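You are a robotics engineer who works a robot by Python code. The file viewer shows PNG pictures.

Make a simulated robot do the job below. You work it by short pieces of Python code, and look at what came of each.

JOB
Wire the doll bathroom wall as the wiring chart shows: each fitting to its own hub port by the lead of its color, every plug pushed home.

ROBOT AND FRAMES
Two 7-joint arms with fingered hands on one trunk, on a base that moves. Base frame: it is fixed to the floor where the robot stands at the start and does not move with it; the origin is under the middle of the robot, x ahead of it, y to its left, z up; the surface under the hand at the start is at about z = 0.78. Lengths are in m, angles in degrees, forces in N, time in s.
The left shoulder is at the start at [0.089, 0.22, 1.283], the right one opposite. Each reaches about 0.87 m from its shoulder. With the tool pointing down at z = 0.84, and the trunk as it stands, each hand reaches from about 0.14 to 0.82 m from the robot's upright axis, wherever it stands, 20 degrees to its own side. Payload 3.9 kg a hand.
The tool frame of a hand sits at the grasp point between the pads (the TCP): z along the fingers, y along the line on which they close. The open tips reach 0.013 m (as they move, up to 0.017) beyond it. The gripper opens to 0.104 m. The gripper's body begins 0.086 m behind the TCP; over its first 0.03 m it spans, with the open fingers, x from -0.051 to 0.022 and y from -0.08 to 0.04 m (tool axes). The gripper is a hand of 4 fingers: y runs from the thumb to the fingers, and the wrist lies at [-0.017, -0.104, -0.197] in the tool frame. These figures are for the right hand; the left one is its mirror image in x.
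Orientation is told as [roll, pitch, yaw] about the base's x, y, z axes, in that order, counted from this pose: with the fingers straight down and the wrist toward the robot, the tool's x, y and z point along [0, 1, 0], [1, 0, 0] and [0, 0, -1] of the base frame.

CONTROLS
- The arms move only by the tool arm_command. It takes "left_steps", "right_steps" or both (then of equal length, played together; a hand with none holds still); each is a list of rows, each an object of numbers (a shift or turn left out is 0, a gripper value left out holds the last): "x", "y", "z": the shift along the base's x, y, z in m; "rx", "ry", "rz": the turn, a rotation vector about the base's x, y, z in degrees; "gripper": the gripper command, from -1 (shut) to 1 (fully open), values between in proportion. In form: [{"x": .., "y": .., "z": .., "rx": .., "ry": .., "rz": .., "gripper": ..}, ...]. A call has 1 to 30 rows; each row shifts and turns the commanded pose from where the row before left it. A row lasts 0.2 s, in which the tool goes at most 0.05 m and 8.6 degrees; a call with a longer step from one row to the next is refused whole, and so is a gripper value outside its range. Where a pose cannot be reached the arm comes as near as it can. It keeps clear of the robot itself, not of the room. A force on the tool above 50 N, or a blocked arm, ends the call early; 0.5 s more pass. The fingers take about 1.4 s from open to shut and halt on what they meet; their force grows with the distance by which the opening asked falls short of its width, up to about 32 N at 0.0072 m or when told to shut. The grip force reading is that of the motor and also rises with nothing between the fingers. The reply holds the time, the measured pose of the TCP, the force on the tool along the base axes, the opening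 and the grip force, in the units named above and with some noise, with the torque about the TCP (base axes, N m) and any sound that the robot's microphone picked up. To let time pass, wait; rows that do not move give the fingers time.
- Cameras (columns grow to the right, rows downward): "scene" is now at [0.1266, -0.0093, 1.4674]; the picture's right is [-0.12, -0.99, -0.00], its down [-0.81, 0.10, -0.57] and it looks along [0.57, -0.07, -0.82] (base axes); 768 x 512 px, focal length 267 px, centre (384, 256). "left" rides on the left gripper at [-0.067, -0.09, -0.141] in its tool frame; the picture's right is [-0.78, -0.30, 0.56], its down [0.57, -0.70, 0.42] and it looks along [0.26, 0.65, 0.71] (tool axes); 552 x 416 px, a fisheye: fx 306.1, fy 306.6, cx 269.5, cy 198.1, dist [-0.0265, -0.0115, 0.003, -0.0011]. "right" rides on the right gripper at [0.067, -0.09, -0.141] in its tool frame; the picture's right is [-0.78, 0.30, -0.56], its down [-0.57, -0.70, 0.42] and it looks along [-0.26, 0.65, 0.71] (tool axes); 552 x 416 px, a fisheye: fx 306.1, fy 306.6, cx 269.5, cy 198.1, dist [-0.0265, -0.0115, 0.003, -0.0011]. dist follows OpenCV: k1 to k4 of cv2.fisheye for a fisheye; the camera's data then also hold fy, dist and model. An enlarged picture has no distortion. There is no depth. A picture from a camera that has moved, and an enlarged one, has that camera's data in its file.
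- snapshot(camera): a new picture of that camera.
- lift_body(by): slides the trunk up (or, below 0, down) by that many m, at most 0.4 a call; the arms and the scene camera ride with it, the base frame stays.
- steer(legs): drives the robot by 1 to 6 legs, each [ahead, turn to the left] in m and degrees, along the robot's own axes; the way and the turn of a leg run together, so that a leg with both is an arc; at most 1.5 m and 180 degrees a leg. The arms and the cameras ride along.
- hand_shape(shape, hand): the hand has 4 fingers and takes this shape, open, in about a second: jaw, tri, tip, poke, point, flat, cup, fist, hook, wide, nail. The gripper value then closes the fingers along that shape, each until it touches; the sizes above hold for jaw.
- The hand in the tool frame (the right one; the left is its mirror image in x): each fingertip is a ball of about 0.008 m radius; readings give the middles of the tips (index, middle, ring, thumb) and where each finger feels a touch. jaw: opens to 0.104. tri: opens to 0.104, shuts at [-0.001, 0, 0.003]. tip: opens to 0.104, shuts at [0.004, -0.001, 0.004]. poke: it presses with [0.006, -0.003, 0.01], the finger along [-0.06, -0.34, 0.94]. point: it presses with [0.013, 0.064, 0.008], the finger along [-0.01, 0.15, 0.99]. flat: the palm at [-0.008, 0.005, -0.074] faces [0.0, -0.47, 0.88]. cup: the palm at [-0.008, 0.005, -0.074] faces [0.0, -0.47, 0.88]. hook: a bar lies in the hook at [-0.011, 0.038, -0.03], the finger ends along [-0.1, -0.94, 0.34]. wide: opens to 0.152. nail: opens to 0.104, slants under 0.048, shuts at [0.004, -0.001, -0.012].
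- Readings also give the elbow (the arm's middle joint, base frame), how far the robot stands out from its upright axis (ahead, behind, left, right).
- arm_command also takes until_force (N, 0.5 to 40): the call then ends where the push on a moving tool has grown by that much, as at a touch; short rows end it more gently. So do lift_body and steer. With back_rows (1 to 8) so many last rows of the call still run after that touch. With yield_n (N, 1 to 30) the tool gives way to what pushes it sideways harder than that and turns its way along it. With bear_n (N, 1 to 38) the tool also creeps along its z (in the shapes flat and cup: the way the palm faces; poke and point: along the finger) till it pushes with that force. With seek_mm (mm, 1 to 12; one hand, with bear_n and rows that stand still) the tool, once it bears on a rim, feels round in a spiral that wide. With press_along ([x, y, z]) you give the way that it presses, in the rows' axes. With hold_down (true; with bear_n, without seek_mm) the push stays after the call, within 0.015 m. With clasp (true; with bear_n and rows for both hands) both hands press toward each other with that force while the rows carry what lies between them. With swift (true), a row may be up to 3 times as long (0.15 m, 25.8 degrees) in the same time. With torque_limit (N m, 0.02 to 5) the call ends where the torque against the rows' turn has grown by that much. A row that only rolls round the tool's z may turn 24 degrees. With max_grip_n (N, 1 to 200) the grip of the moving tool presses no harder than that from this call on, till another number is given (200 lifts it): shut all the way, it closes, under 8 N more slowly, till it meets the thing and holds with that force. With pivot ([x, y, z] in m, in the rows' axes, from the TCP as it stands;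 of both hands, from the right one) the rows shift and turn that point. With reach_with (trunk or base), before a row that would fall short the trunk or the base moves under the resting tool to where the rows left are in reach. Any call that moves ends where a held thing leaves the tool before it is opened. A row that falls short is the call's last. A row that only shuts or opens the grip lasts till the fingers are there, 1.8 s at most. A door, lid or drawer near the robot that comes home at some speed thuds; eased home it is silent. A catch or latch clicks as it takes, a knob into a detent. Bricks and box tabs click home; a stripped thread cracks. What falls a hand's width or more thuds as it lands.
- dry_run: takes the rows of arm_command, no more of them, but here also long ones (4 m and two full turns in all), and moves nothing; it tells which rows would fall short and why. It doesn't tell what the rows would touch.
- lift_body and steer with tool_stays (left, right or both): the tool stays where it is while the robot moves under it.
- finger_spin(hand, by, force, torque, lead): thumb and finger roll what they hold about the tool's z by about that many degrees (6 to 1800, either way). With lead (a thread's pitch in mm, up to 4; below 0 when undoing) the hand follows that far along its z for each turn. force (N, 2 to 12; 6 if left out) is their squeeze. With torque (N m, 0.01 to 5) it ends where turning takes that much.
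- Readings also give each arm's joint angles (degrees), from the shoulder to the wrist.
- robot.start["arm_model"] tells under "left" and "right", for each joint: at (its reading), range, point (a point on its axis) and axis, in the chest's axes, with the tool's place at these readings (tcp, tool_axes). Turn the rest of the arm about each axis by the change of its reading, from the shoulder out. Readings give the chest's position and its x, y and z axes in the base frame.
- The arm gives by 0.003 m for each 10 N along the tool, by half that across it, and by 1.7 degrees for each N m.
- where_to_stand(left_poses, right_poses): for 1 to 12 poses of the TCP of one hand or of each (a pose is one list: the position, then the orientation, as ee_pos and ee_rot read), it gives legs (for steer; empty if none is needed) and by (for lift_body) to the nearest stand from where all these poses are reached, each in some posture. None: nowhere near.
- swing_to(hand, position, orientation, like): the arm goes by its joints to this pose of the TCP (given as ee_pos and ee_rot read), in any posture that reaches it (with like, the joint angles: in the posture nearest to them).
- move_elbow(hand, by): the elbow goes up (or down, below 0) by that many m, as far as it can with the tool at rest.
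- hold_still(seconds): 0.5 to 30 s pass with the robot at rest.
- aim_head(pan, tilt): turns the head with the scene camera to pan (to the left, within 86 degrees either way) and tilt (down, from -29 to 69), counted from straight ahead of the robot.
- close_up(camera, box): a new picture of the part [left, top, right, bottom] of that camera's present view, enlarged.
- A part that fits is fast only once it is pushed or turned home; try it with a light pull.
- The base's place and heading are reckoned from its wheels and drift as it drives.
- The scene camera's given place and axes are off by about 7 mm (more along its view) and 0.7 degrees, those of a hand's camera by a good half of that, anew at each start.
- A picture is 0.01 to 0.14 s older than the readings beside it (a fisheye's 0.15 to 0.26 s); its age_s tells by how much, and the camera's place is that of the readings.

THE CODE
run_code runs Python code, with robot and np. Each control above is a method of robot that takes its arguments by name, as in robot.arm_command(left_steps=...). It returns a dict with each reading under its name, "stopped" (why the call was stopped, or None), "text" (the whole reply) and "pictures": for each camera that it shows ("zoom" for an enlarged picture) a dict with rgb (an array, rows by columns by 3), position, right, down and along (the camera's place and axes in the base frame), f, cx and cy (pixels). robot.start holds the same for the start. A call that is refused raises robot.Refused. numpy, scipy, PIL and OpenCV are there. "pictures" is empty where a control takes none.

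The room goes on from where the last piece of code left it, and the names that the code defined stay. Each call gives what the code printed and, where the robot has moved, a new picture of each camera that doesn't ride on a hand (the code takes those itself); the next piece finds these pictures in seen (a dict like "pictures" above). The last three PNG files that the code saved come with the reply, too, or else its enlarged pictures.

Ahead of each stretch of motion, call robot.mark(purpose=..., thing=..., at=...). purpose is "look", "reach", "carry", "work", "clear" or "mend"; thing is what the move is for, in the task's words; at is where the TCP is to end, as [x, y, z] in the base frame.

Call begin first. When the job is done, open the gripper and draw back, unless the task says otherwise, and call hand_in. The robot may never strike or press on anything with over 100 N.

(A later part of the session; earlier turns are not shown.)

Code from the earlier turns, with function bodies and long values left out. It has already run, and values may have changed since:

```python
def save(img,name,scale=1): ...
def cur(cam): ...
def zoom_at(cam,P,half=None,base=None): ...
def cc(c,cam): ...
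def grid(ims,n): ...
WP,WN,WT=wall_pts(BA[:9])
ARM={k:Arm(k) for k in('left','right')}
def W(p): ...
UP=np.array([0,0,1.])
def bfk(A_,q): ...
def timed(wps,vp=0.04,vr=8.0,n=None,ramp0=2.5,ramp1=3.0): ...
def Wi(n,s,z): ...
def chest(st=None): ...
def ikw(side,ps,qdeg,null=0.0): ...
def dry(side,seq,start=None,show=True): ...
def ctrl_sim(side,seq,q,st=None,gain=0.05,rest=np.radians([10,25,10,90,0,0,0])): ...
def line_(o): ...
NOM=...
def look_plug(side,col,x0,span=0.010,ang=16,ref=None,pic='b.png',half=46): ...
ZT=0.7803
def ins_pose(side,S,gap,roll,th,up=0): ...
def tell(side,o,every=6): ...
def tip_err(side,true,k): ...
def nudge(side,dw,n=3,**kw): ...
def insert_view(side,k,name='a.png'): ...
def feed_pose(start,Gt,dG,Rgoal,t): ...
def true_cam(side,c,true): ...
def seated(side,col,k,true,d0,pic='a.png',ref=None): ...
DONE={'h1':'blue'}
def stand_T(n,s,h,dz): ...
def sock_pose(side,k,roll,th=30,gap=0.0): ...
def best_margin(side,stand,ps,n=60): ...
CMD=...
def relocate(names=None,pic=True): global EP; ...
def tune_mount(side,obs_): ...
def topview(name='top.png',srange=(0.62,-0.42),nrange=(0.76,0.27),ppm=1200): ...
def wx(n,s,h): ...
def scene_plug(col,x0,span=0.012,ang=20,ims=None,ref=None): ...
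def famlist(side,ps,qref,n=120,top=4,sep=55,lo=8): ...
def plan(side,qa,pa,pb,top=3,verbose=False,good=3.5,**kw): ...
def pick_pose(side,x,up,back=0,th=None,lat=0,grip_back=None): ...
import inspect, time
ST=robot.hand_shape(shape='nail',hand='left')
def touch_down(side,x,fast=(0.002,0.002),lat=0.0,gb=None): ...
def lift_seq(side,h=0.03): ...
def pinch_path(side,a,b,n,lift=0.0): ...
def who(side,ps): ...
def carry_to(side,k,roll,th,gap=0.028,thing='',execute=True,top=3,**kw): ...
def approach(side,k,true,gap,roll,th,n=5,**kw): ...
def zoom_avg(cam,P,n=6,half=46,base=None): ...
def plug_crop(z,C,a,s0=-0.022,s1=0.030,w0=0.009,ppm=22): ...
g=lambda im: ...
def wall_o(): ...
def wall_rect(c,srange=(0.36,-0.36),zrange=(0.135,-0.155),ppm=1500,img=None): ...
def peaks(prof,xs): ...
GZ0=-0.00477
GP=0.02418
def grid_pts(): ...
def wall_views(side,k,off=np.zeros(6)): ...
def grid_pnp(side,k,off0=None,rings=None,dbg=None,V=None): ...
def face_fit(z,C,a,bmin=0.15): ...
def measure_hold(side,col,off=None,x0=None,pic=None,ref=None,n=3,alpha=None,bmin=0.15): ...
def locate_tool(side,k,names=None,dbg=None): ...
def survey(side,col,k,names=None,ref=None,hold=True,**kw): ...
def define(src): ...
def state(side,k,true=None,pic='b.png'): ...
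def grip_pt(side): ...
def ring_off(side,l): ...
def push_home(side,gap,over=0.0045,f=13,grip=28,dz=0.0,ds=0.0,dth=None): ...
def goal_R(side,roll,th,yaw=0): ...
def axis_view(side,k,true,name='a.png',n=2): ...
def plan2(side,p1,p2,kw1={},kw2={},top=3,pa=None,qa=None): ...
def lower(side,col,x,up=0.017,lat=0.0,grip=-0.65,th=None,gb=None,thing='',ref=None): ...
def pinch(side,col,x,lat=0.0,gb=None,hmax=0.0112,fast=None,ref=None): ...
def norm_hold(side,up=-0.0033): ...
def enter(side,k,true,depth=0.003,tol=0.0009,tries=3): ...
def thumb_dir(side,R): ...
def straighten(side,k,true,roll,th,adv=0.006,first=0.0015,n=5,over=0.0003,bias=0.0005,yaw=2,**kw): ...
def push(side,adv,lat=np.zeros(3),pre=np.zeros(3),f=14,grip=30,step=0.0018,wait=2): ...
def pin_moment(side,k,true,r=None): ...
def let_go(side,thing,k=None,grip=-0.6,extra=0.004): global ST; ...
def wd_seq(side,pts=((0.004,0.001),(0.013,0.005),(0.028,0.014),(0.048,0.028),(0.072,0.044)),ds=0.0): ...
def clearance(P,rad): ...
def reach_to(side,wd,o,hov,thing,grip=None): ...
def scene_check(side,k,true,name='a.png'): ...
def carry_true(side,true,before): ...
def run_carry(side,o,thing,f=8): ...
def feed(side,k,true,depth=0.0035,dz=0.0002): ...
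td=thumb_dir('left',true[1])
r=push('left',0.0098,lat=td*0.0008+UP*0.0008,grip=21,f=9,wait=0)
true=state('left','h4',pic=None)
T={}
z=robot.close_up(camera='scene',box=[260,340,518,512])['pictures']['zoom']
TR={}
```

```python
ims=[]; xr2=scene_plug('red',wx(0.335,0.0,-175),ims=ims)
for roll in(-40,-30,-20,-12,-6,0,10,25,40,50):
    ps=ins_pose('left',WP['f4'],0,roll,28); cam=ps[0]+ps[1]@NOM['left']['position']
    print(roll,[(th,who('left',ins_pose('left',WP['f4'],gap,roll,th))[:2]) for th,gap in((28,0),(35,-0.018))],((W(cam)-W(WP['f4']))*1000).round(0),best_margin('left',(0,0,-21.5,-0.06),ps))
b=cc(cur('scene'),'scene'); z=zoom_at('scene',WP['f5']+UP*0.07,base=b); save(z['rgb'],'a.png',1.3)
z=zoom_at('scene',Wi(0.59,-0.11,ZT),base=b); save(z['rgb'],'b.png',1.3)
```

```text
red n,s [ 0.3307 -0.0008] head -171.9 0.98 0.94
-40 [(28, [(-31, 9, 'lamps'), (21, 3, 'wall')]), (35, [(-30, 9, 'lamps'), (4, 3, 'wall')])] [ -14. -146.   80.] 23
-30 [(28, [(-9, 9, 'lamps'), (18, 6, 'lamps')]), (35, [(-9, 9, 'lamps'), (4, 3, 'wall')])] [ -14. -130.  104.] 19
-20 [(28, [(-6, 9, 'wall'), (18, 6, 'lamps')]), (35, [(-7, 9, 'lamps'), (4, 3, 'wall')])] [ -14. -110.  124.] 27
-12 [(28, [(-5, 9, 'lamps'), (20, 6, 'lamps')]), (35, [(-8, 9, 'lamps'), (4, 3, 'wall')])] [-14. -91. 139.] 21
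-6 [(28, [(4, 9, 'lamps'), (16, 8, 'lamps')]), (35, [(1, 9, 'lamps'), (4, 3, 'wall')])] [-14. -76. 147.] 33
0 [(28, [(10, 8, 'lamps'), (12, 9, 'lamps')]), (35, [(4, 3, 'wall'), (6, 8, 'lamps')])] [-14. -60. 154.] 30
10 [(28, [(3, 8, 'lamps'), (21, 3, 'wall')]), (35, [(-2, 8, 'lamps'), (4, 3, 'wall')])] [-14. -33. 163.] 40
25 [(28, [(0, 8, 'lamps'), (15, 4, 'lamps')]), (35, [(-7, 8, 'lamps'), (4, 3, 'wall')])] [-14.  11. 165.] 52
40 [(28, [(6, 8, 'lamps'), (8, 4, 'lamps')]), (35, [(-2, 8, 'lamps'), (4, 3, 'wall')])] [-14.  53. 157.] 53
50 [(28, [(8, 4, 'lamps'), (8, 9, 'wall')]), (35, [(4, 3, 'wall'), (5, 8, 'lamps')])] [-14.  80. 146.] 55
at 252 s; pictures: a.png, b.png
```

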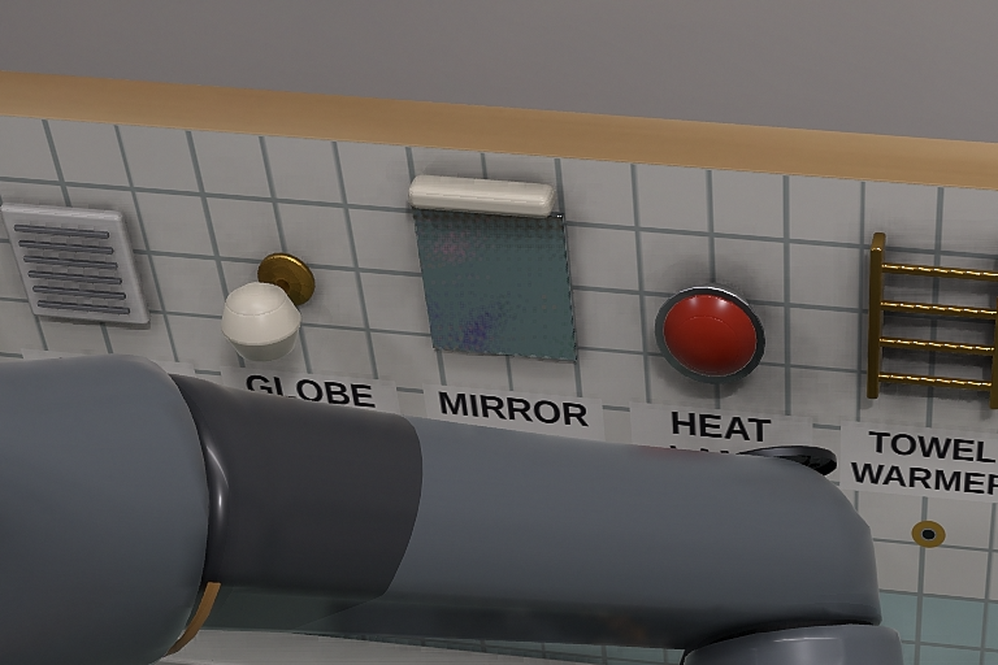

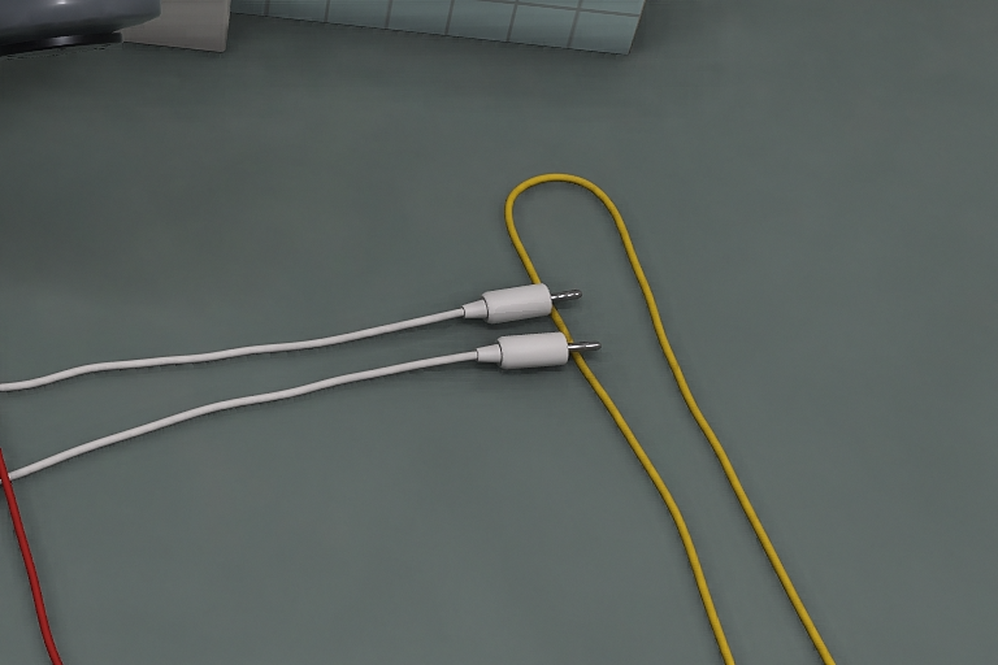

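```python
hov=pick_pose('left',xr2,0.045,back=0.02); wd=wd_seq('left')
o1,o2=plan2('left',hov,sock_pose('left','f4',0,28,0.045),kw1=dict(zmin=0.89,nmax=0.60),kw2=dict(zmin=0.90,nmax=0.58),pa=wd[-1],top=4)
tell('left',o1); tell('left',o2); z=insert_view('left',None,'b.png')
```

```text
reach ('cost 3.0 mg 9 rows 26 simerr 0.000', [98, 67, -138, 122, -145, 0, -96], [99, 66, -140, 120, -137, -2, -104], 0.034) 
     then ('cost 2.2 mg 7 rows 27 simerr 0.000', [97, 80, -124, 87, -102, 74, -8], [96, 80, -123, 87, -103, 75, -8], 0.019)
  reach ('cost 4.3 mg 11 rows 33 simerr 0.000', [76, 81, -131, 123, -32, 0, 130], [75, 81, -128, 121, -46, 2, 144], 0.034) 
     then ('cost 2.2 mg 19 rows 28 simerr 0.000', [97, 80, -124, 87, -102, 74, -8], [96, 80, -123, 87, -102, 75, -8], 0.019)
  reach ('cost 3.9 mg 9 rows 33 simerr 0.000', [-17, 35, -7, 117, -118, 73, 163], [-14, 46, -14, 117, -112, 64, 168], 0.034) 
     then ('cost 2.9 mg 4 rows 29 simerr 0.000', [38, 79, -43, 90, -129, 98, -19], [37, 78, -43, 90, -130, 98, -19], 0.019)
cost 3.03 margin 9 {'wall': 0.084, 'lamps': 0.061, 'hub': 0.08, 'room': 0.269, 'table': 0.034, 'plugs': 0.064}
     [0.62  0.223 0.86 ] head -3 elev 5 [  59   67  -84   90 -135  104    4]
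     [0.604 0.163 0.88 ] head -22 elev 1 [  63   70  -86  104 -138  100   -5]
     [0.594 0.107 0.898] head -41 elev 0 [  67   73  -87  114 -141   93  -14]
     [0.58  0.055 0.905] head -60 elev -0 [  70   75  -89  120 -145   84  -25]
     [0.563 0.007 0.906] head -79 elev -0 [  72   76  -90  123 -146   71  -35]
     [ 0.539 -0.036  0.907] head -98 elev 0 [  74   76  -92  124 -147   58  -47]
     [ 0.51  -0.068  0.908] head -116 elev 1 [  76   77  -95  124 -147   44  -59]
     [ 0.475 -0.087  0.907] head -134 elev -0 [  80   77 -100  124 -145   31  -72]
     [ 0.438 -0.085  0.896] head -149 elev -2 [  85   76 -108  124 -143   20  -84]
     [ 0.398 -0.056  0.865] head -161 elev -2 [  92   73 -122  123 -142   10  -92]
     [0.357 0.003 0.825] head -172 elev -0 [  98   67 -138  122 -145    0  -96]
cost 2.21 margin 7 {'wall': 0.034, 'lamps': 0.019, 'hub': 0.086, 'room': 0.206, 'table': 0.034, 'plugs': 0.102}
     [0.357 0.003 0.825] head -172 elev -0 [  99   66 -140  120 -137   -2 -104]
     [ 0.411 -0.026  0.872] head -159 elev -8 [ 104   72 -132  125 -131   16 -100]
     [ 0.454 -0.028  0.909] head -143 elev -12 [ 107   76 -127  126 -127   30  -91]
     [ 0.487 -0.01   0.924] head -125 elev -13 [ 108   78 -125  126 -123   41  -81]
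     [0.51  0.02  0.928] head -108 elev -13 [ 108   80 -125  124 -120   50  -70]
     [0.527 0.056 0.925] head -90 elev -13 [ 107   81 -125  122 -117   57  -59]
     [0.542 0.095 0.92 ] head -71 elev -14 [ 106   82 -125  119 -114   63  -48]
     [0.558 0.135 0.915] head -53 elev -13 [ 104   83 -126  115 -111   68  -37]
     [0.581 0.176 0.913] head -35 elev -12 [ 102   83 -126  109 -107   72  -27]
     [0.619 0.219 0.918] head -17 elev -7 [ 100   82 -126  100 -104   74  -17]
     [0.674 0.264 0.934] head 0 elev 3 [  97   80 -124   87 -102   74   -8]
at 252 s; pictures: b.png
```

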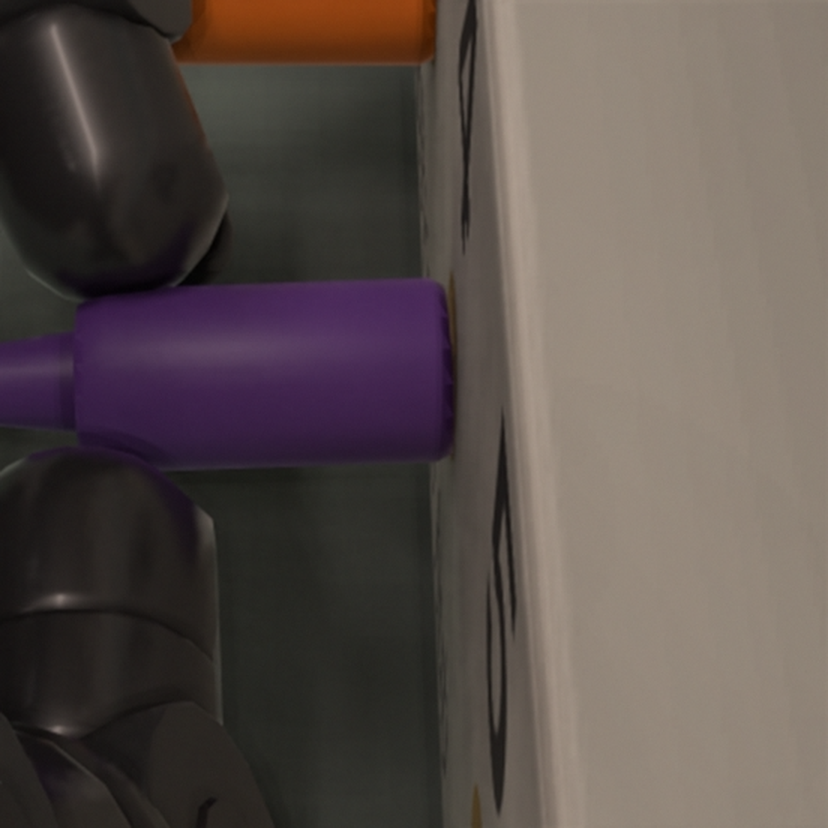

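```python
pk=pick_pose('left',xr2,0.006)
C_=plan('left',ikw('left',wd[-1],ST['left_joint angles'])[0],wd[-1],hov,top=5,zmin=0.89,nmax=0.60)
for o in C_:
    sm=ctrl_sim('left',timed([hov,pk],vp=0.01),o['qend'],gain=0); q=sm[-1][0]
    Rb,tb=chest(); p_,R_,P_,A_=bfk(ARM['left'],np.radians(q)[None]); sv=np.linalg.svd(np.concatenate([np.cross(A_,p_[:,None]-P_),0.25*A_],2),compute_uv=False)[0,5]
    print(line_(o),'-> pick',q.round(),'err',max(e for _,e in sm),'sv %.3f'%sv,'elbow',W(P_[0,3]@Rb.T+tb).round(2)); print('   ',dry('left',wd+o['rows']+timed([hov,pk],vp=0.02),show=False)[:300])
print([q.round().tolist() for q in famlist('left',pk,ST['left_joint angles'],top=6,n=300,sep=35)])
```

```text
('cost 4.3 mg 11 rows 33 simerr 0.000', [76, 81, -131, 123, -32, 0, 130], [75, 81, -128, 121, -46, 2, 144], 0.034) -> pick [  67.   76. -125.  118.  -47.   -2.  143.] err 3.976104388473328e-16 sv 0.037 elbow [0.4  0.35 1.21]
    every row is in reach
('cost 4.3 mg 11 rows 33 simerr 0.000', [76, 81, -131, 123, -32, 0, 129], [75, 81, -128, 121, -45, 2, 144], 0.034) -> pick [  67.   76. -125.  118.  -46.   -2.  142.] err 5.843004469715903e-16 sv 0.037 elbow [0.4  0.35 1.21]
    every row is in reach
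('cost 3.9 mg 9 rows 33 simerr 0.000', [-17, 35, -7, 117, -118, 73, 163], [-14, 46, -14, 117, -112, 64, 168], 0.034) -> pick [ -16.   44.  -17.  114. -115.   60.  165.] err 2.0410261770396837e-16 sv 0.098 elbow [0.17 0.38 1.  ]
    every row is in reach
('cost 5.2 mg 6 rows 37 simerr 0.000', [26, 84, -73, 138, 51, -27, 38], [29, 85, -77, 138, 50, -26, 40], 0.034) -> pick [ 23.  79. -77. 133.  39. -25.  44.] err 2.459755765213742e-16 sv 0.055 elbow [0.32 0.41 1.14]
    every row is in reach
[[-25.0, 7.0, 3.0, 116.0, -136.0, 85.0, 144.0], [67.0, 75.0, -124.0, 117.0, -53.0, -2.0, 149.0], [62.0, 77.0, -123.0, 123.0, -18.0, -7.0, 111.0], [82.0, 68.0, -130.0, 116.0, -117.0, -0.0, -133.0], [47.0, 80.0, -106.0, 130.0, 18.0, -15.0, 70.0], [15.0, 77.0, -69.0, 134.0, 43.0, -29.0, 38.0]]
at 252 s; pictures: scene
```

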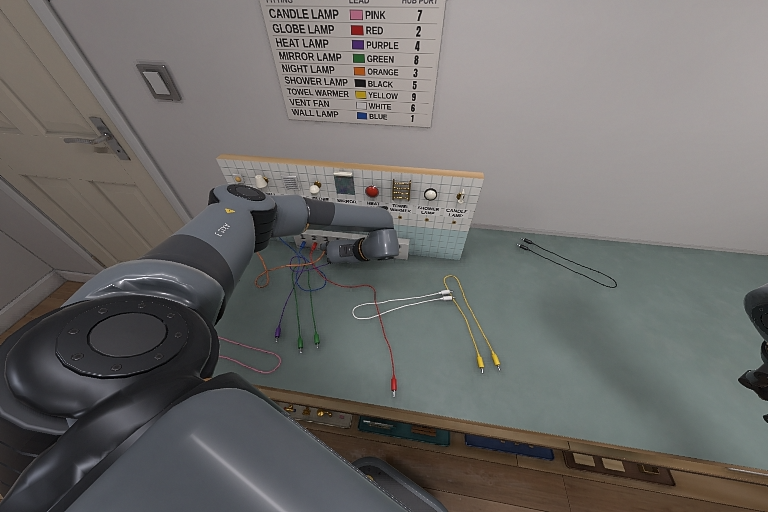

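```python
o1=[o for o in C_ if o['qend'][0]<0][0]; tell('left',o1)
r=reach_to('left',[(CMD['left'][0]-WN*0.001,CMD['left'][1])]+wd,o1,hov,'red lead, second plug',grip=-0.58)
if r: x,inl,sc=look_plug('left','red',xr2,pic='b.png'); save(cur('left')['rgb'],'a.png',1.5)
```

```text
cost 3.93 margin 9 {'wall': 0.084, 'lamps': 0.061, 'hub': 0.08, 'room': 0.269, 'table': 0.034, 'plugs': 0.064}
     [0.62  0.223 0.86 ] head -3 elev 5 [  59   67  -84   90 -135  104    4]
     [0.6   0.14  0.879] head 7 elev 19 [  58   63  -77   98 -133  105   25]
     [0.579 0.07  0.896] head 24 elev 27 [  56   59  -69  102 -134  104   46]
     [0.55  0.016 0.9  ] head 44 elev 23 [  52   53  -62  105 -134  103   66]
     [ 0.518 -0.023  0.899] head 63 elev 11 [  48   48  -55  106 -133  101   86]
     [ 0.485 -0.048  0.901] head 81 elev -3 [  42   44  -47  107 -131   99  103]
     [ 0.457 -0.06   0.904] head 101 elev -14 [  35   42  -38  110 -128   97  119]
     [ 0.432 -0.06   0.905] head 123 elev -21 [  26   41  -29  112 -124   93  133]
     [ 0.41  -0.05   0.896] head 146 elev -19 [  14   40  -21  115 -120   88  145]
     [ 0.386 -0.028  0.867] head 167 elev -11 [  -1   38  -13  117 -118   81  154]
     [0.357 0.003 0.825] head -172 elev -0 [ -17   35   -7  117 -118   73  163]
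every row is in reach
t 261.3 stop None | left [0.3247, -0.1397, 0.8116] [-24.0, 8.2, -83.9] F [-0.2, -0.4, -0.3] open 0.0224 grip 0.0 q [-13.9, 46.7, -14.1, 116.8, -111.4, 63.9, 167.6]
    ["left joints allow a turn about the tool's z of: [340.0, -30.0]"]
    off cmd mm [-2.9  1.  -0.1] deg [-0.05  0.26  0.11]
plug [ 0.3022 -0.1324] head -171.7 inl 1.0 sc 0.93 | pinch rel (fwd,left,up) mm [-24.9   0.2  44.5]
at 261 s; pictures: scene, b.png, a.png
```

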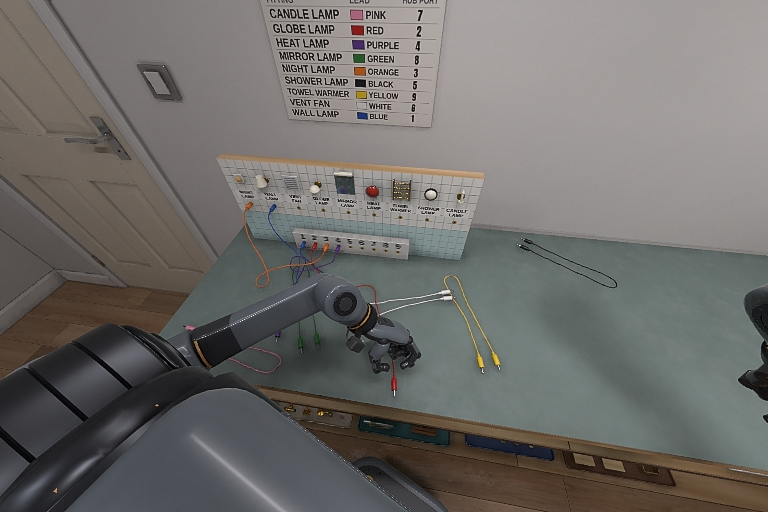

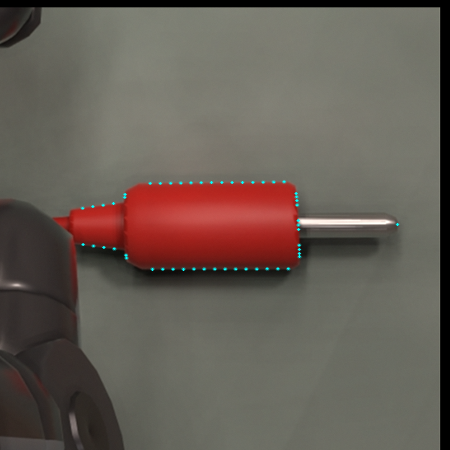

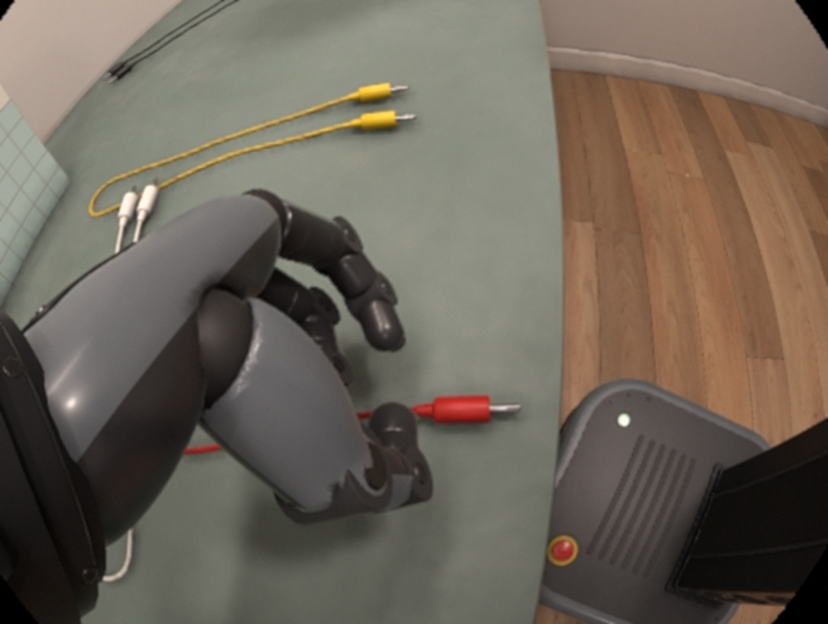

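```python
xr2=x; BACK=0.0075
x,inl,sc=lower('left','red',xr2,up=0.016,lat=0.0,grip=-0.63,thing='red lead, second plug')
if inl>0.6 and np.linalg.norm(x[:2]-xr2[:2])<0.003: xr2=x; ok=pinch('left','red',xr2,lat=0.0)
```

```text
t 262.6 stop None | left [0.3091, -0.1386, 0.7832] [-24.0, 8.3, -83.9] F [0.1, 0.4, 0.6] open 0.0207 grip 0.0 q [-16.0, 45.0, -17.0, 115.3, -114.1, 60.5, 165.8]
    ["left joints allow a turn about the tool's z of: [350.0, -30.0]"]
    off cmd mm [-1.8 -2.7  0. ] deg [0.09 0.44 0.11]
plug [ 0.3028 -0.1345] head -171.9 inl 0.79 sc 0.83 | pinch rel (fwd,left,up) mm [-6.9  0.5 16.9]
t 264.3 stop stopped in row 6 (left hand): the force on the tool changed by as much as was asked; the commanded pose now lies on the row's line, as far along as the tool got | left [0.3111, -0.1357, 0.7775] [-23.9, 8.1, -84.0] F [-0.2, -1.0, 2.9] open 0.0198 grip 0.0 q [-16.1, 44.7, -17.2, 114.2, -113.9, 59.8, 164.7]
    ['left_touch: [[-0.0042, 0.02, -0.0045], -, -, -]', "left joints allow a turn about the tool's z of: [350.0, -30.0]", "stopped in row 6 (left hand): the force on the tool changed by as much as was asked; the commanded pose now lies on the row's line, as far along as the tool got"]
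    off cmd mm [0. 0. 0.] deg [0. 0. 0.]
   pinch height mm 9.1 torque [-0.02, 0.01, -0.01]
t 266.4 stop None | left [0.3115, -0.1353, 0.7756] [-23.9, 8.2, -84.0] F [1.2, -0.5, 3.6] open 0.0067 grip 4.9 q [-16.1, 44.7, -17.3, 114.0, -114.0, 59.7, 164.5]
    ['left_mean force: [0.14, 0.12, 3.67]', 'left_touch: [[-0.005, 0.005, -0.01], -, -, [-0.0024, -0.0081, -0.0096]]', 'right_mean force: [-0.21, -0.02, 0.0]', "left joints allow a turn about the tool's z of: [350.0, -30.0]"]
[[-0.0076, 0.0082, -0.012], [0.0114, -0.0029, -0.0536], [0.0293, -0.0057, -0.0615], [-0.0002, -0.0137, -0.0136]]
   pinch height mm 8.9
plug [ 0.3021 -0.1328] head -170.3 inl 0.77 sc 0.8 | pinch rel (fwd,left,up) mm [-8.7  0.9  8.9]
  plug centre from pinch (fwd,left,up) mm [ 8.8 -0.7 -3. ] tilt 25.1 side 1.4
at 266 s; pictures: scene, b.png, a.png
```

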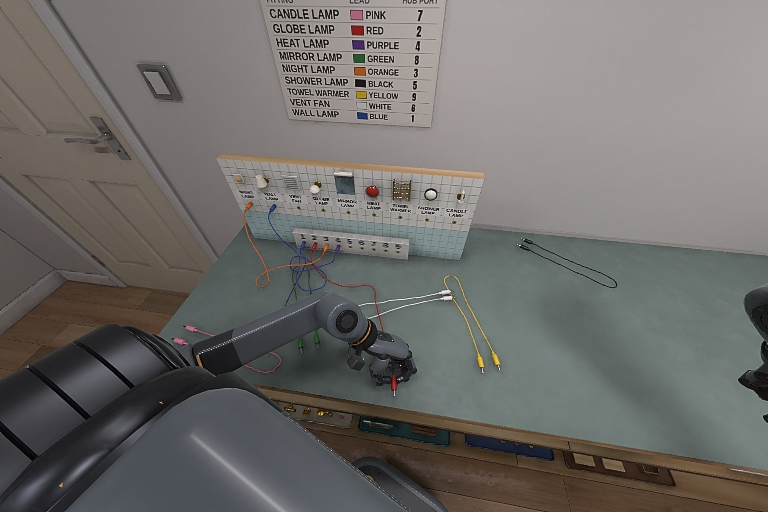

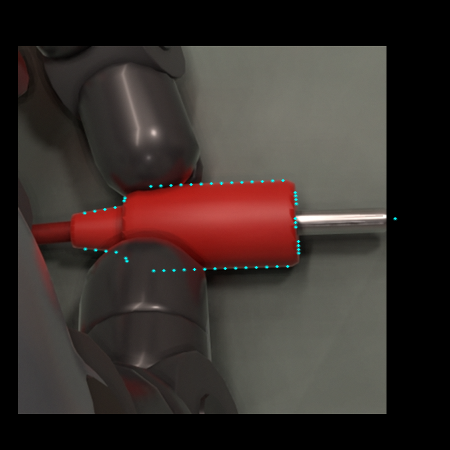

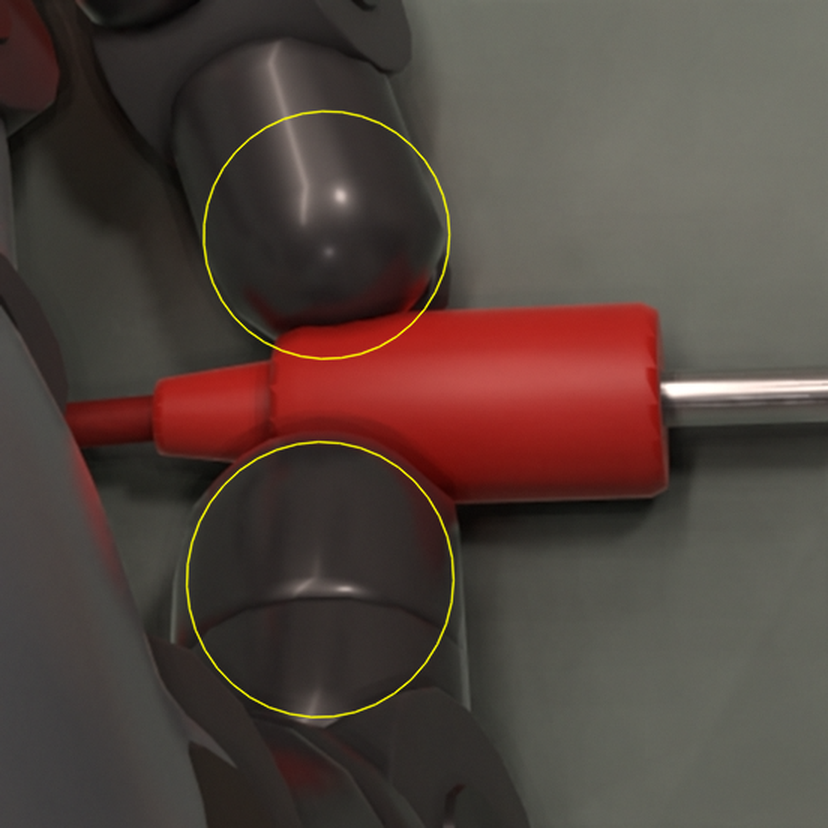

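```python
norm_hold('left')
o=carry_to('left','f4',0,28,thing='red plug to the GLOBE LAMP socket',zmin=0.90,nmax=0.58)
if o['ok'] and not ST['stopped']:
    true=survey('left','red','f4'); save(cur('left')['rgb'],'a.png',1.5)
```

```text
('cost 3.5 mg 3 rows 29 simerr 0.000', [37, 79, -42, 90, -130, 97, -20], [37, 79, -42, 90, -130, 97, -20], 0.019)
     ('cost 5.7 mg 3 rows 30 simerr 0.000', [25, 1, 24, 90, -45, -100, 113], [24, 4, 21, 91, -41, -103, 115], 0.019)
     ('cost 3.5 mg 3 rows 29 simerr 0.000', [37, 79, -42, 90, -130, 97, -20], [37, 79, -42, 90, -130, 97, -20], 0.019)
every row is in reach
cost 3.50 margin 3 {'wall': 0.035, 'lamps': 0.019, 'hub': 0.085, 'room': 0.208, 'table': 0.032, 'plugs': 0.101}
     [0.341 0.002 0.823] head -172 elev 0 [ -16   47  -15  119 -113   63  169]
     [0.368 0.015 0.873] head 167 elev -11 [  -7   53  -13  121 -106   71  153]
     [0.393 0.034 0.907] head 146 elev -19 [   0   58  -12  122 -102   78  138]
     [0.415 0.059 0.919] head 125 elev -21 [   6   63  -14  120 -100   84  121]
     [0.44  0.086 0.92 ] head 105 elev -18 [  10   67  -17  118 -100   88  103]
     [0.468 0.114 0.917] head 85 elev -12 [  14   70  -20  116 -102   92   85]
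     [0.498 0.143 0.913] head 67 elev -5 [  17   73  -24  113 -105   95   65]
     [0.532 0.171 0.912] head 49 elev 1 [  21   76  -28  109 -109   97   45]
     [0.57  0.201 0.912] head 32 elev 4 [  25   78  -33  105 -115   98   24]
     [0.616 0.232 0.917] head 14 elev 5 [  30   79  -38   98 -121   98    2]
     [0.673 0.265 0.933] head -1 elev 3 [  37   79  -42   90 -130   97  -20]
t 274.4 stop None | left [0.7244, -0.0269, 0.9177] [-26.7, 9.4, 86.3] F [0.0, 0.3, -0.4] open 0.0053 grip 3.7 q [36.9, 79.4, -43.1, 90.4, -129.5, 96.5, -19.7]
    ['left_touch: [[-0.0053, 0.0034, -0.0103], -, -, [-0.0028, -0.0073, -0.0103]]', "left joints allow a turn about the tool's z of: [80.0, -260.0]"]
    off cmd mm [-0.4  1.3 -1.3] deg [-0.1  -0.13  0.28]
  grid pts 197 inliers 0.85 median 0.24 rings res mm [-0.04 -0.36] off [ 1.2  0.5 -0.4 -0.1 -8.6 -2. ]
  plug centre from pinch (fwd,left,up) mm [ 9.  -0.5 -3.5] tilt 23.0 side 1.6
  fit [0.54] coarse 0.71 face alpha 4.4 (np.float64(0.91), np.float64(0.83)) res mm side 0.03 {4: [-0.02, 0.03, 0.29, 0.25], 5: [-0.05]} prior [-0.1  0.3 -0.7]
  rings ['f5'] tip - socket (n,s,z) mm [-29.39   1.42   0.45] axis yaw 0.7 elev 4.6 camera [-42. -57. 155.]
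at 274 s; pictures: scene, survey.png, a.png
```

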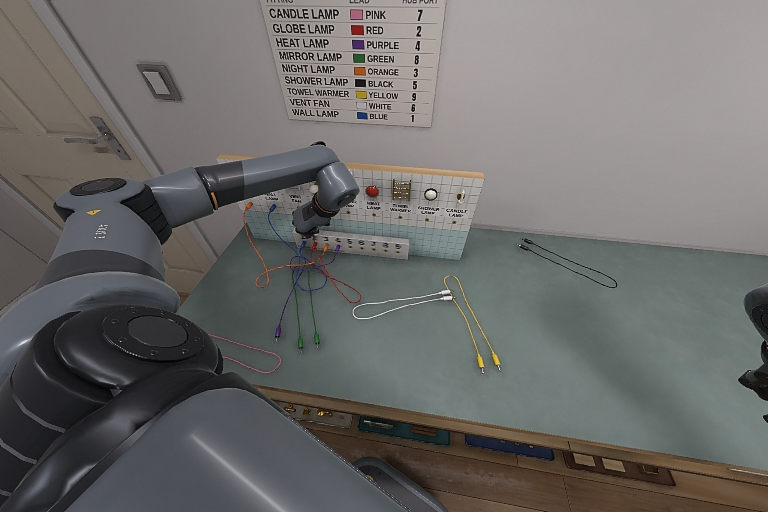

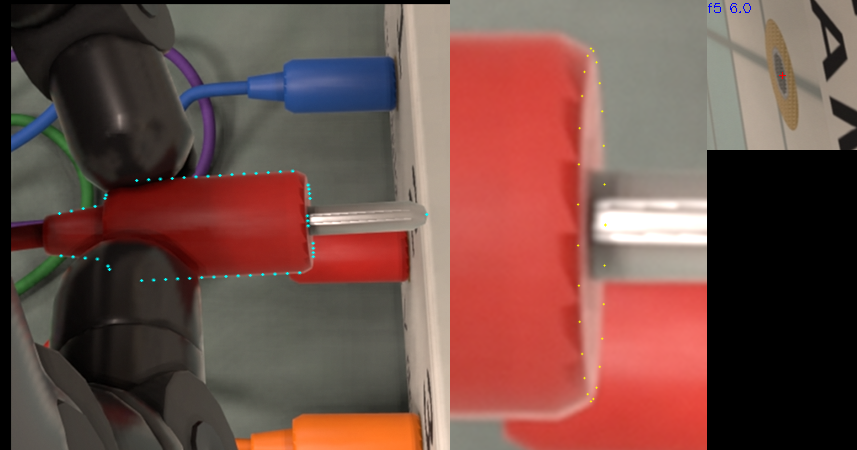

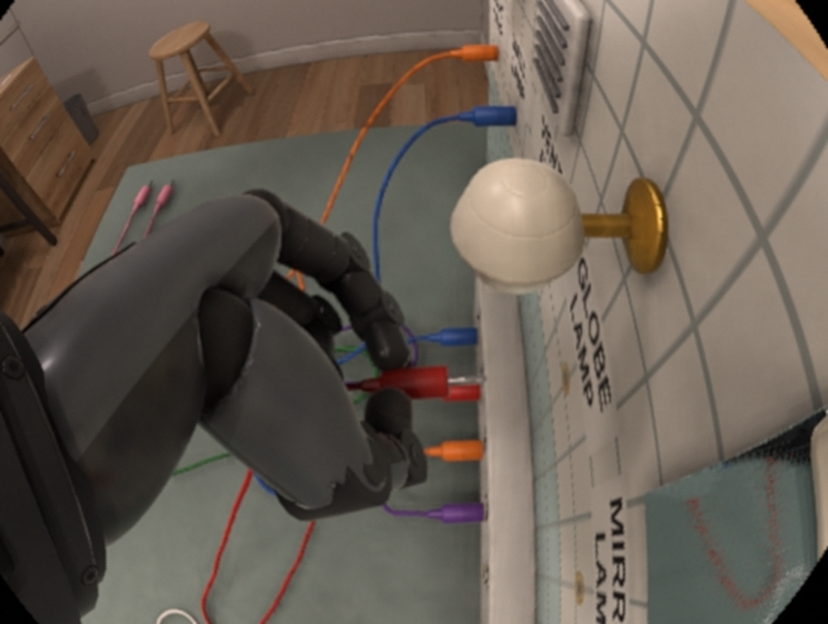

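```python
robot.mark(purpose='carry',thing='red plug to the GLOBE LAMP socket',at=[float(v) for v in ins_pose('left',WP['f4'],0.004,0,28)[0]])
r=approach('left','f4',true,0.0045,0,28,n=6,until_force=2.5)
true=survey('left','red','f4'); print(who('left',true)); z=insert_view('left','f4','b.png'); save(cur('left')['rgb'],'a.png',1.5)
```

```text
t 276.0 stop None | left [0.7463, -0.0396, 0.9179] [-26.6, 9.2, 85.7] F [-0.3, -0.1, -0.4] open 0.0053 grip 3.1 q [39.9, 76.0, -43.9, 84.4, -131.4, 95.8, -23.3]
    ['left_touch: [[-0.005, 0.0029, -0.0101], -, -, [-0.0024, -0.0072, -0.011]]', "left joints allow a turn about the tool's z of: [80.0, -260.0]"]
    off cmd mm [-0.9 -0.4 -0.4] deg [0.34 0.26 0.36]
  grid pts 44 inliers 0.57 median 1.08 rings res mm [] off [ 4.9  6.8 12.   8.8 -2.6  0.2]
  (locator not trusted)
  plug centre from pinch (fwd,left,up) mm [ 9.  -0.4 -3.6] tilt 23.5 side 1.9
  fit [0.54] coarse 0.78 face alpha 3.9 (np.float64(0.9), np.float64(0.77)) res mm side 0.01 {4: [0.02, 0.04, 0.35, 0.18], 5: [-0.12]} prior [-0.1  0.5 -0.9]
  rings [] tip - socket (n,s,z) mm [-3.76 -0.91  0.18] axis yaw 0.2 elev 4.6 camera [-19. -59. 156.]
[(13, 9, 'lamps'), (14, 8, 'lamps'), (26, 3, 'wall')]
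at 276 s; pictures: scene, survey.png, b.png, a.png
```

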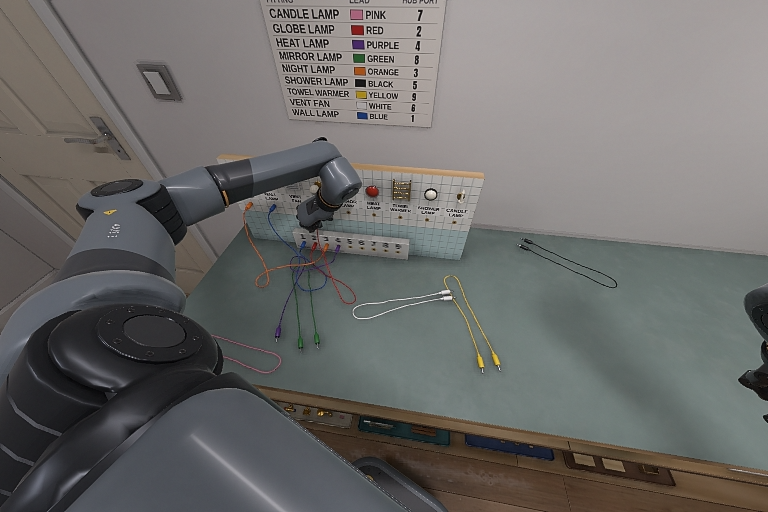

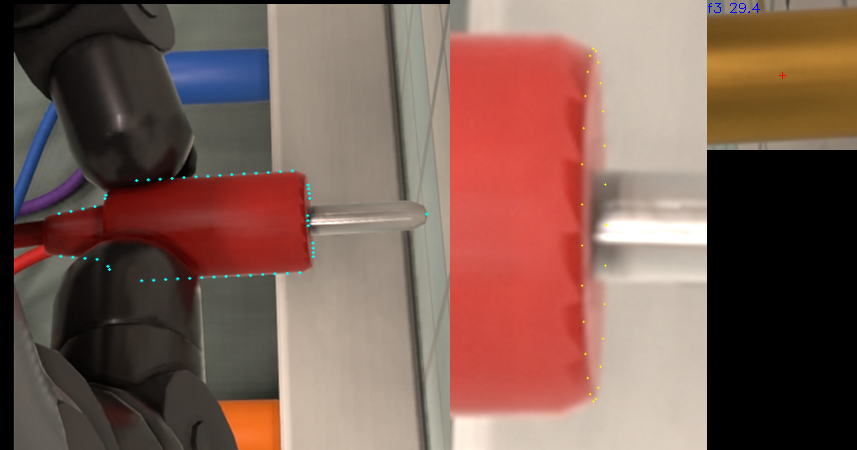

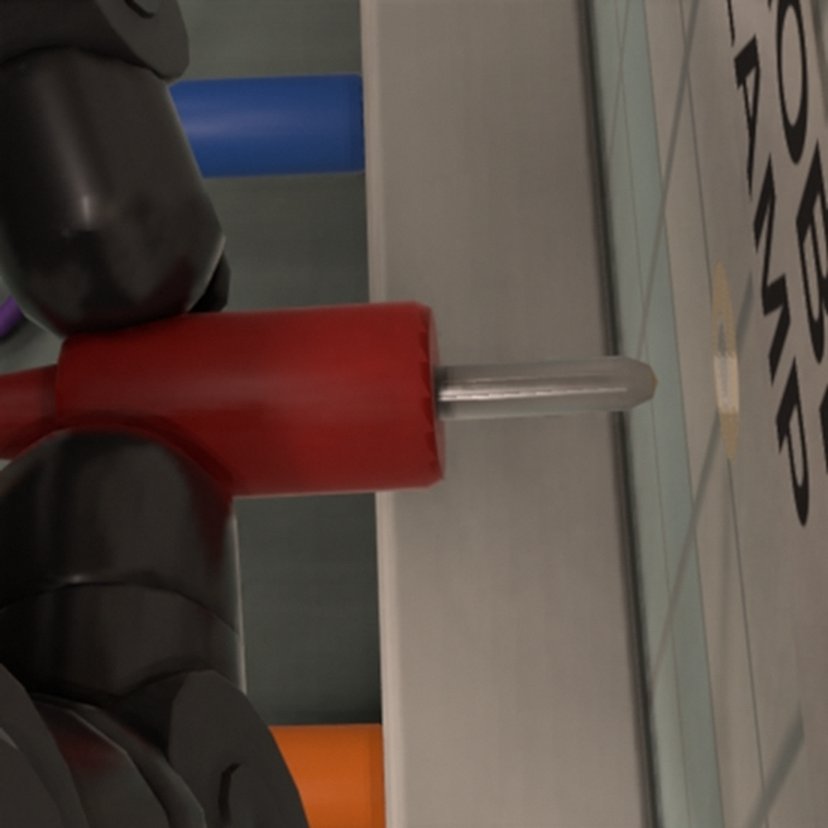

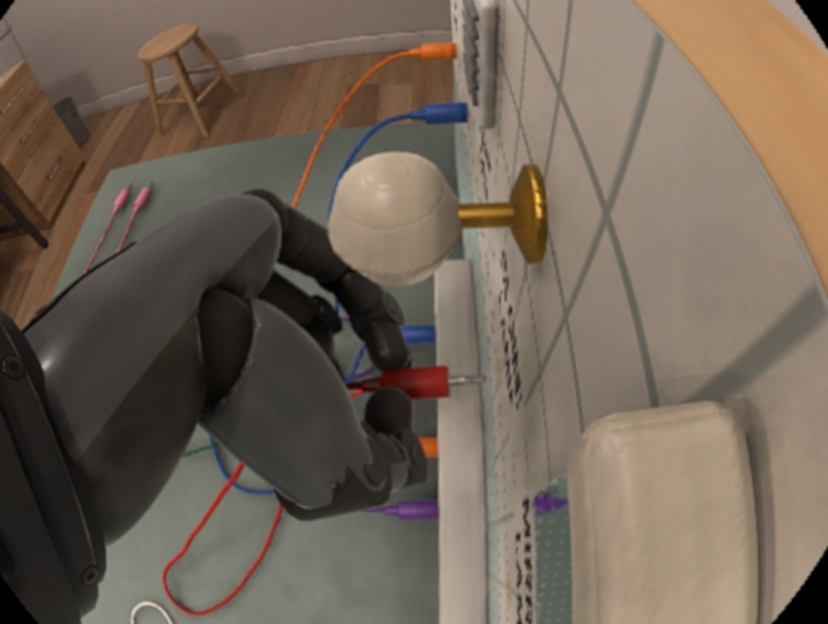

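```python
def grid_pts():
    L=[]; hw={1:(.016,.066,.105),2:(.014,.071,.099),3:(.025,.059,.110),4:(.013,.072,.100),5:(.029,.058,.135),6:(.021,.060,.104),7:(.026,.055,.124),8:(.021,.064,.107),9:(.013,.072,.100)}
    def free(s,z):
        if abs(s)>0.346 or z>0.127 or z<-0.145 or 0.014<z<0.050: return False
        ds=abs((s+0.038)%0.076-0.038); i=int(np.clip(5-round(s/0.076),1,9))
        if ds<0.009 and abs(z)<0.009: return False
        if ds<hw[i][0] and hw[i][1]<z<hw[i][2]: return False
        return not(abs(s)<0.19 and z<-0.083)
    for i in range(-13,14):
        for k in range(-6,6):
            for f in(0.3,0.5,0.7):
                s,z=i*0.025,GZ0+(k+f)*GP
                if free(s,z): L.append((s,z,0))
                s,z=(i+f)*0.025,GZ0+k*GP
                if k!=-1 and free(s,z): L.append((s,z,1))
    return np.array(L)
GRID=grid_pts()
def hidden(cam,P):
    t=np.linspace(0.02,0.97,60)[None,:,None]; Q=P[:,None]+(cam-P[:,None])*t; w=np.stack([Q@WN,Q@WT,Q[...,2]],-1)-W(WP['f5']); n,s,z=w[...,0],w[...,1],w[...,2]
    h=(n>-0.026)&(abs(s)<0.19)&(z<-0.078)
    for i,hw,za,zb,pr in((1,.014,.069,.102,.012),(3,.023,.061,.108,.012),(5,.027,.061,.118,.005),(5,.027,.112,.128,.016),(6,.019,.063,.101,.02),(7,.024,.058,.122,.014),(8,.019,.066,.105,.016),(9,.009,.078,.118,.032)):
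        h|=(abs(s-0.076*(5-i))<hw)&(z>za)&(z<zb)&(n>-pr)
    h|=np.sqrt((n+.029)**2+(s-.076)**2+(z-.088)**2)<0.016; h|=(np.hypot(n+.030,s-.228)<0.017)&(z>.083)&(z<.116)
    return h.any(1)
src=inspect.getsource(grid_pnp).replace("    for it in range(6):","    vis=~hidden(corr(V[0],MOUNT[side]+x)['position'],P)\n    for it in range(6):").replace("m=(dep>0.02)&","m=vis&(dep>0.02)&")
define(src)
src=inspect.getsource(wall_views).replace("(-.06,.14),(.06,.14),(0,.16))]","(-.06,.14),(.06,.14),(0,.16),(-.03,.115),(-.04,.09),(.03,.115))]"); define(src)
dbg=[]; true,c1,used,crops=locate_tool('left','f4',dbg=dbg); print(tip_err('left',true,'f4')*1000)
while len(dbg)%3: dbg.append(np.zeros_like(dbg[0]))
save(grid(dbg,3),'a.png')
```

```text
grid pts 118 inliers 1.00 median 0.08 rings res mm [] off [-0.5  0.7  0.9  1.3 -1.2  0.1]
[-4.5554 -0.8305 -0.8759]
at 276 s; pictures: a.png
```

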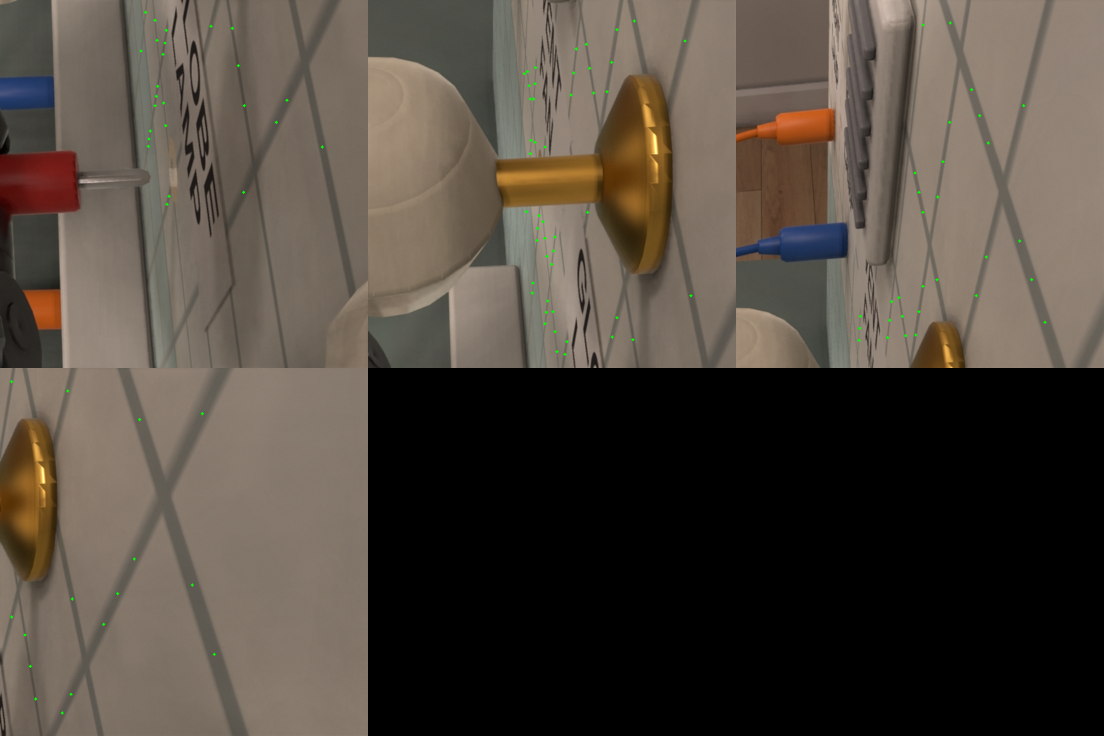

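```python
robot.mark(purpose='work',thing='push the red plug into the GLOBE LAMP socket',at=[float(v) for v in CMD['left'][0]+WN*0.019])
r=feed('left','f4',true); true=state('left','f4',pic=None); axis_view('left','f4',true)
```

```text
t 277.7 stop None | left [0.753, -0.0395, 0.9189] [-26.6, 9.2, 85.7] F [-2.7, -0.1, 0.8] open 0.0053 grip 3.6 q [40.8, 75.3, -44.1, 82.5, -131.8, 95.5, -24.4]
    ['left_touch: [[-0.0054, 0.003, -0.0108], -, -, [-0.0026, -0.0078, -0.01]]', "left joints allow a turn about the tool's z of: [80.0, -260.0]"]
    off cmd mm [-2.   2.2 -0.5] deg [0.34 0.26 0.36]
  grid pts 61 inliers 0.98 median 0.15 rings res mm [] off [-0.5 -0.9  0.9  0.3  0.5  0.2]
  free-hold tip [2.67 0.44 0.08] grip point [-31.98   0.31  -2.69] F(n,s,z) [-2.4 -1.2  0.8] [(8, 8, 'lamps'), (13, 9, 'lamps'), (19, 3, 'wall')]
  index, thumb [array([-32.6,  11.5,  -0.1]), array([-31.9, -12. ,   1.4])]
at 278 s; pictures: scene, a.png
```

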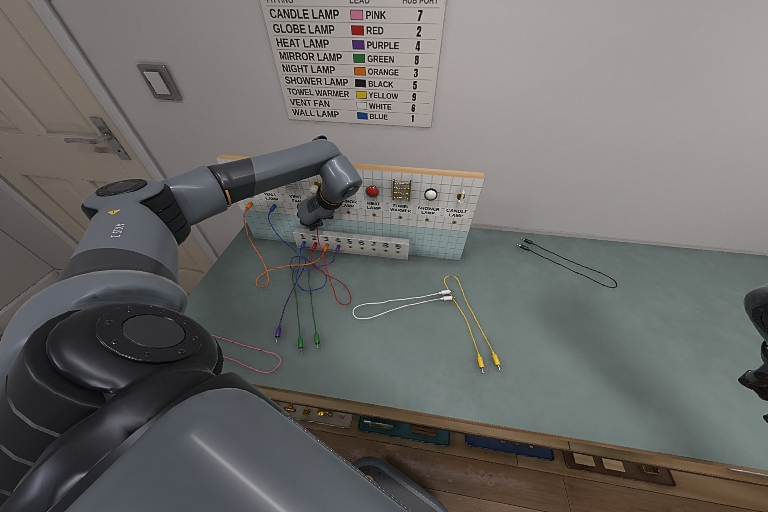

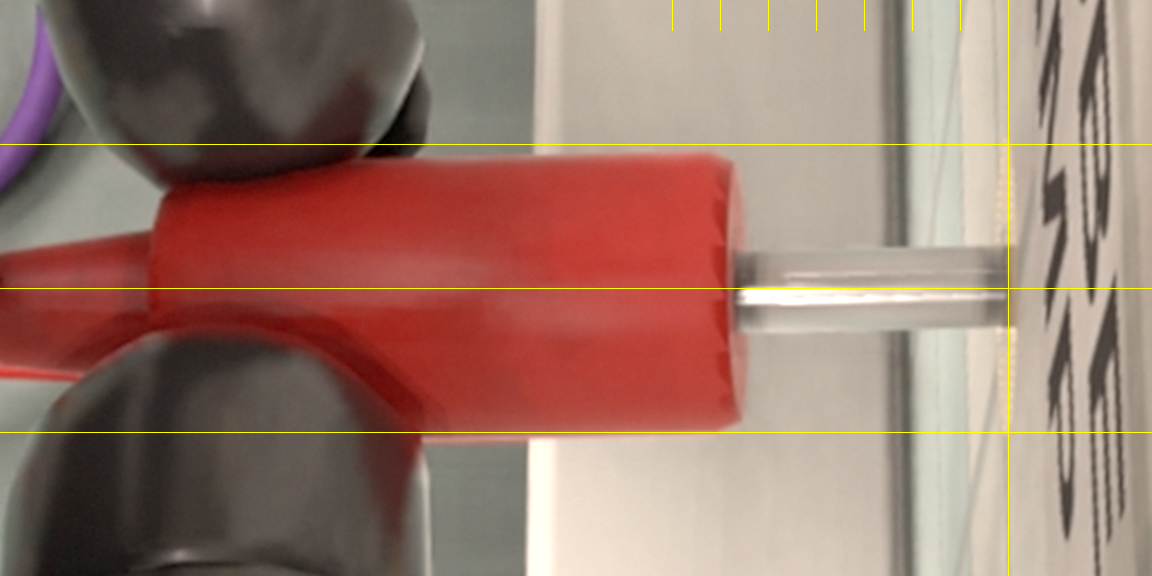

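```python
r=straighten('left','f4',true,0,34.5,adv=0.0022,first=0.0005,n=4,over=0.0008,yaw=1.5,until_force=6.5)
td=thumb_dir('left',true[1])
if not r['stopped']: r=push('left',0.009,lat=td*0.0024+UP*0.0004,pre=td*0.0005,grip=21,f=9); print(r['left_fingertips'])
true=state('left','f4',pic=None); axis_view('left','f4',true); m=pin_moment('left','f4',true); save(cur('left')['rgb'],'b.png',1.5)
```

```text
t 279.0 stop None | left [0.7559, -0.0428, 0.9214] [-32.8, 11.7, 85.5] F [-3.1, 1.2, 0.0] open 0.0053 grip 8.4 q [38.9, 76.6, -43.7, 86.4, -134.5, 92.6, -17.7]
    ['left_touch: [[-0.0049, 0.0028, -0.0089], -, -, [-0.0039, -0.0078, -0.0075]]', "left joints allow a turn about the tool's z of: [60.0, -260.0]"]
    off cmd mm [-1.8  0.9 -1.7] deg [0.09 0.23 0.  ]
t 281.2 stop stopped in row 7 (left hand): the force on the tool changed by as much as was asked; the commanded pose now lies on the row's line, as far along as the tool got | left [0.7619, -0.0475, 0.9219] [-33.1, 11.7, 85.3] F [-3.8, 2.0, -0.3] open 0.0027 grip 20.9 q [39.8, 75.7, -44.0, 84.9, -135.0, 92.5, -18.4]
    ['left_touch: [[-0.0052, 0.0043, -0.0068], -, -, [-0.0025, -0.0063, -0.0079]]', "left joints allow a turn about the tool's z of: [60.0, -260.0]", "stopped in row 7 (left hand): the force on the tool changed by as much as was asked; the commanded pose now lies on the row's line, as far along as the tool got"]
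    off cmd mm [0. 0. 0.] deg [0. 0. 0.]
  torque [0.0, -0.05, -0.02]
[[-0.0081, 0.0081, -0.0114], [0.0104, -0.0022, -0.0585], [0.0296, -0.0049, -0.0646], [0.0007, -0.0116, -0.0127]]
  grid pts 124 inliers 0.98 median 0.11 rings res mm [] off [ 0.7 -0.5 -0.3  0.7  1.   1.3]
  free-hold tip [11.66 -1.45  8.32] grip point [-22.41  -2.13   1.51] F(n,s,z) [-4.3  0.3 -0.3] [(10, 8, 'lamps'), (11, 3, 'wall'), (19, 4, 'lamps')]
  index, thumb [array([-22.8,   9.2,   3.8]), array([-23.8, -12.4,   4.1])]
  F [-4.3  0.3 -0.3] moment on pin (n,s,z) [ 0.023 -0.017 -0.032] -> shift ds 1.3 dz -0.5 mm
at 281 s; pictures: scene, a.png, b.png
```

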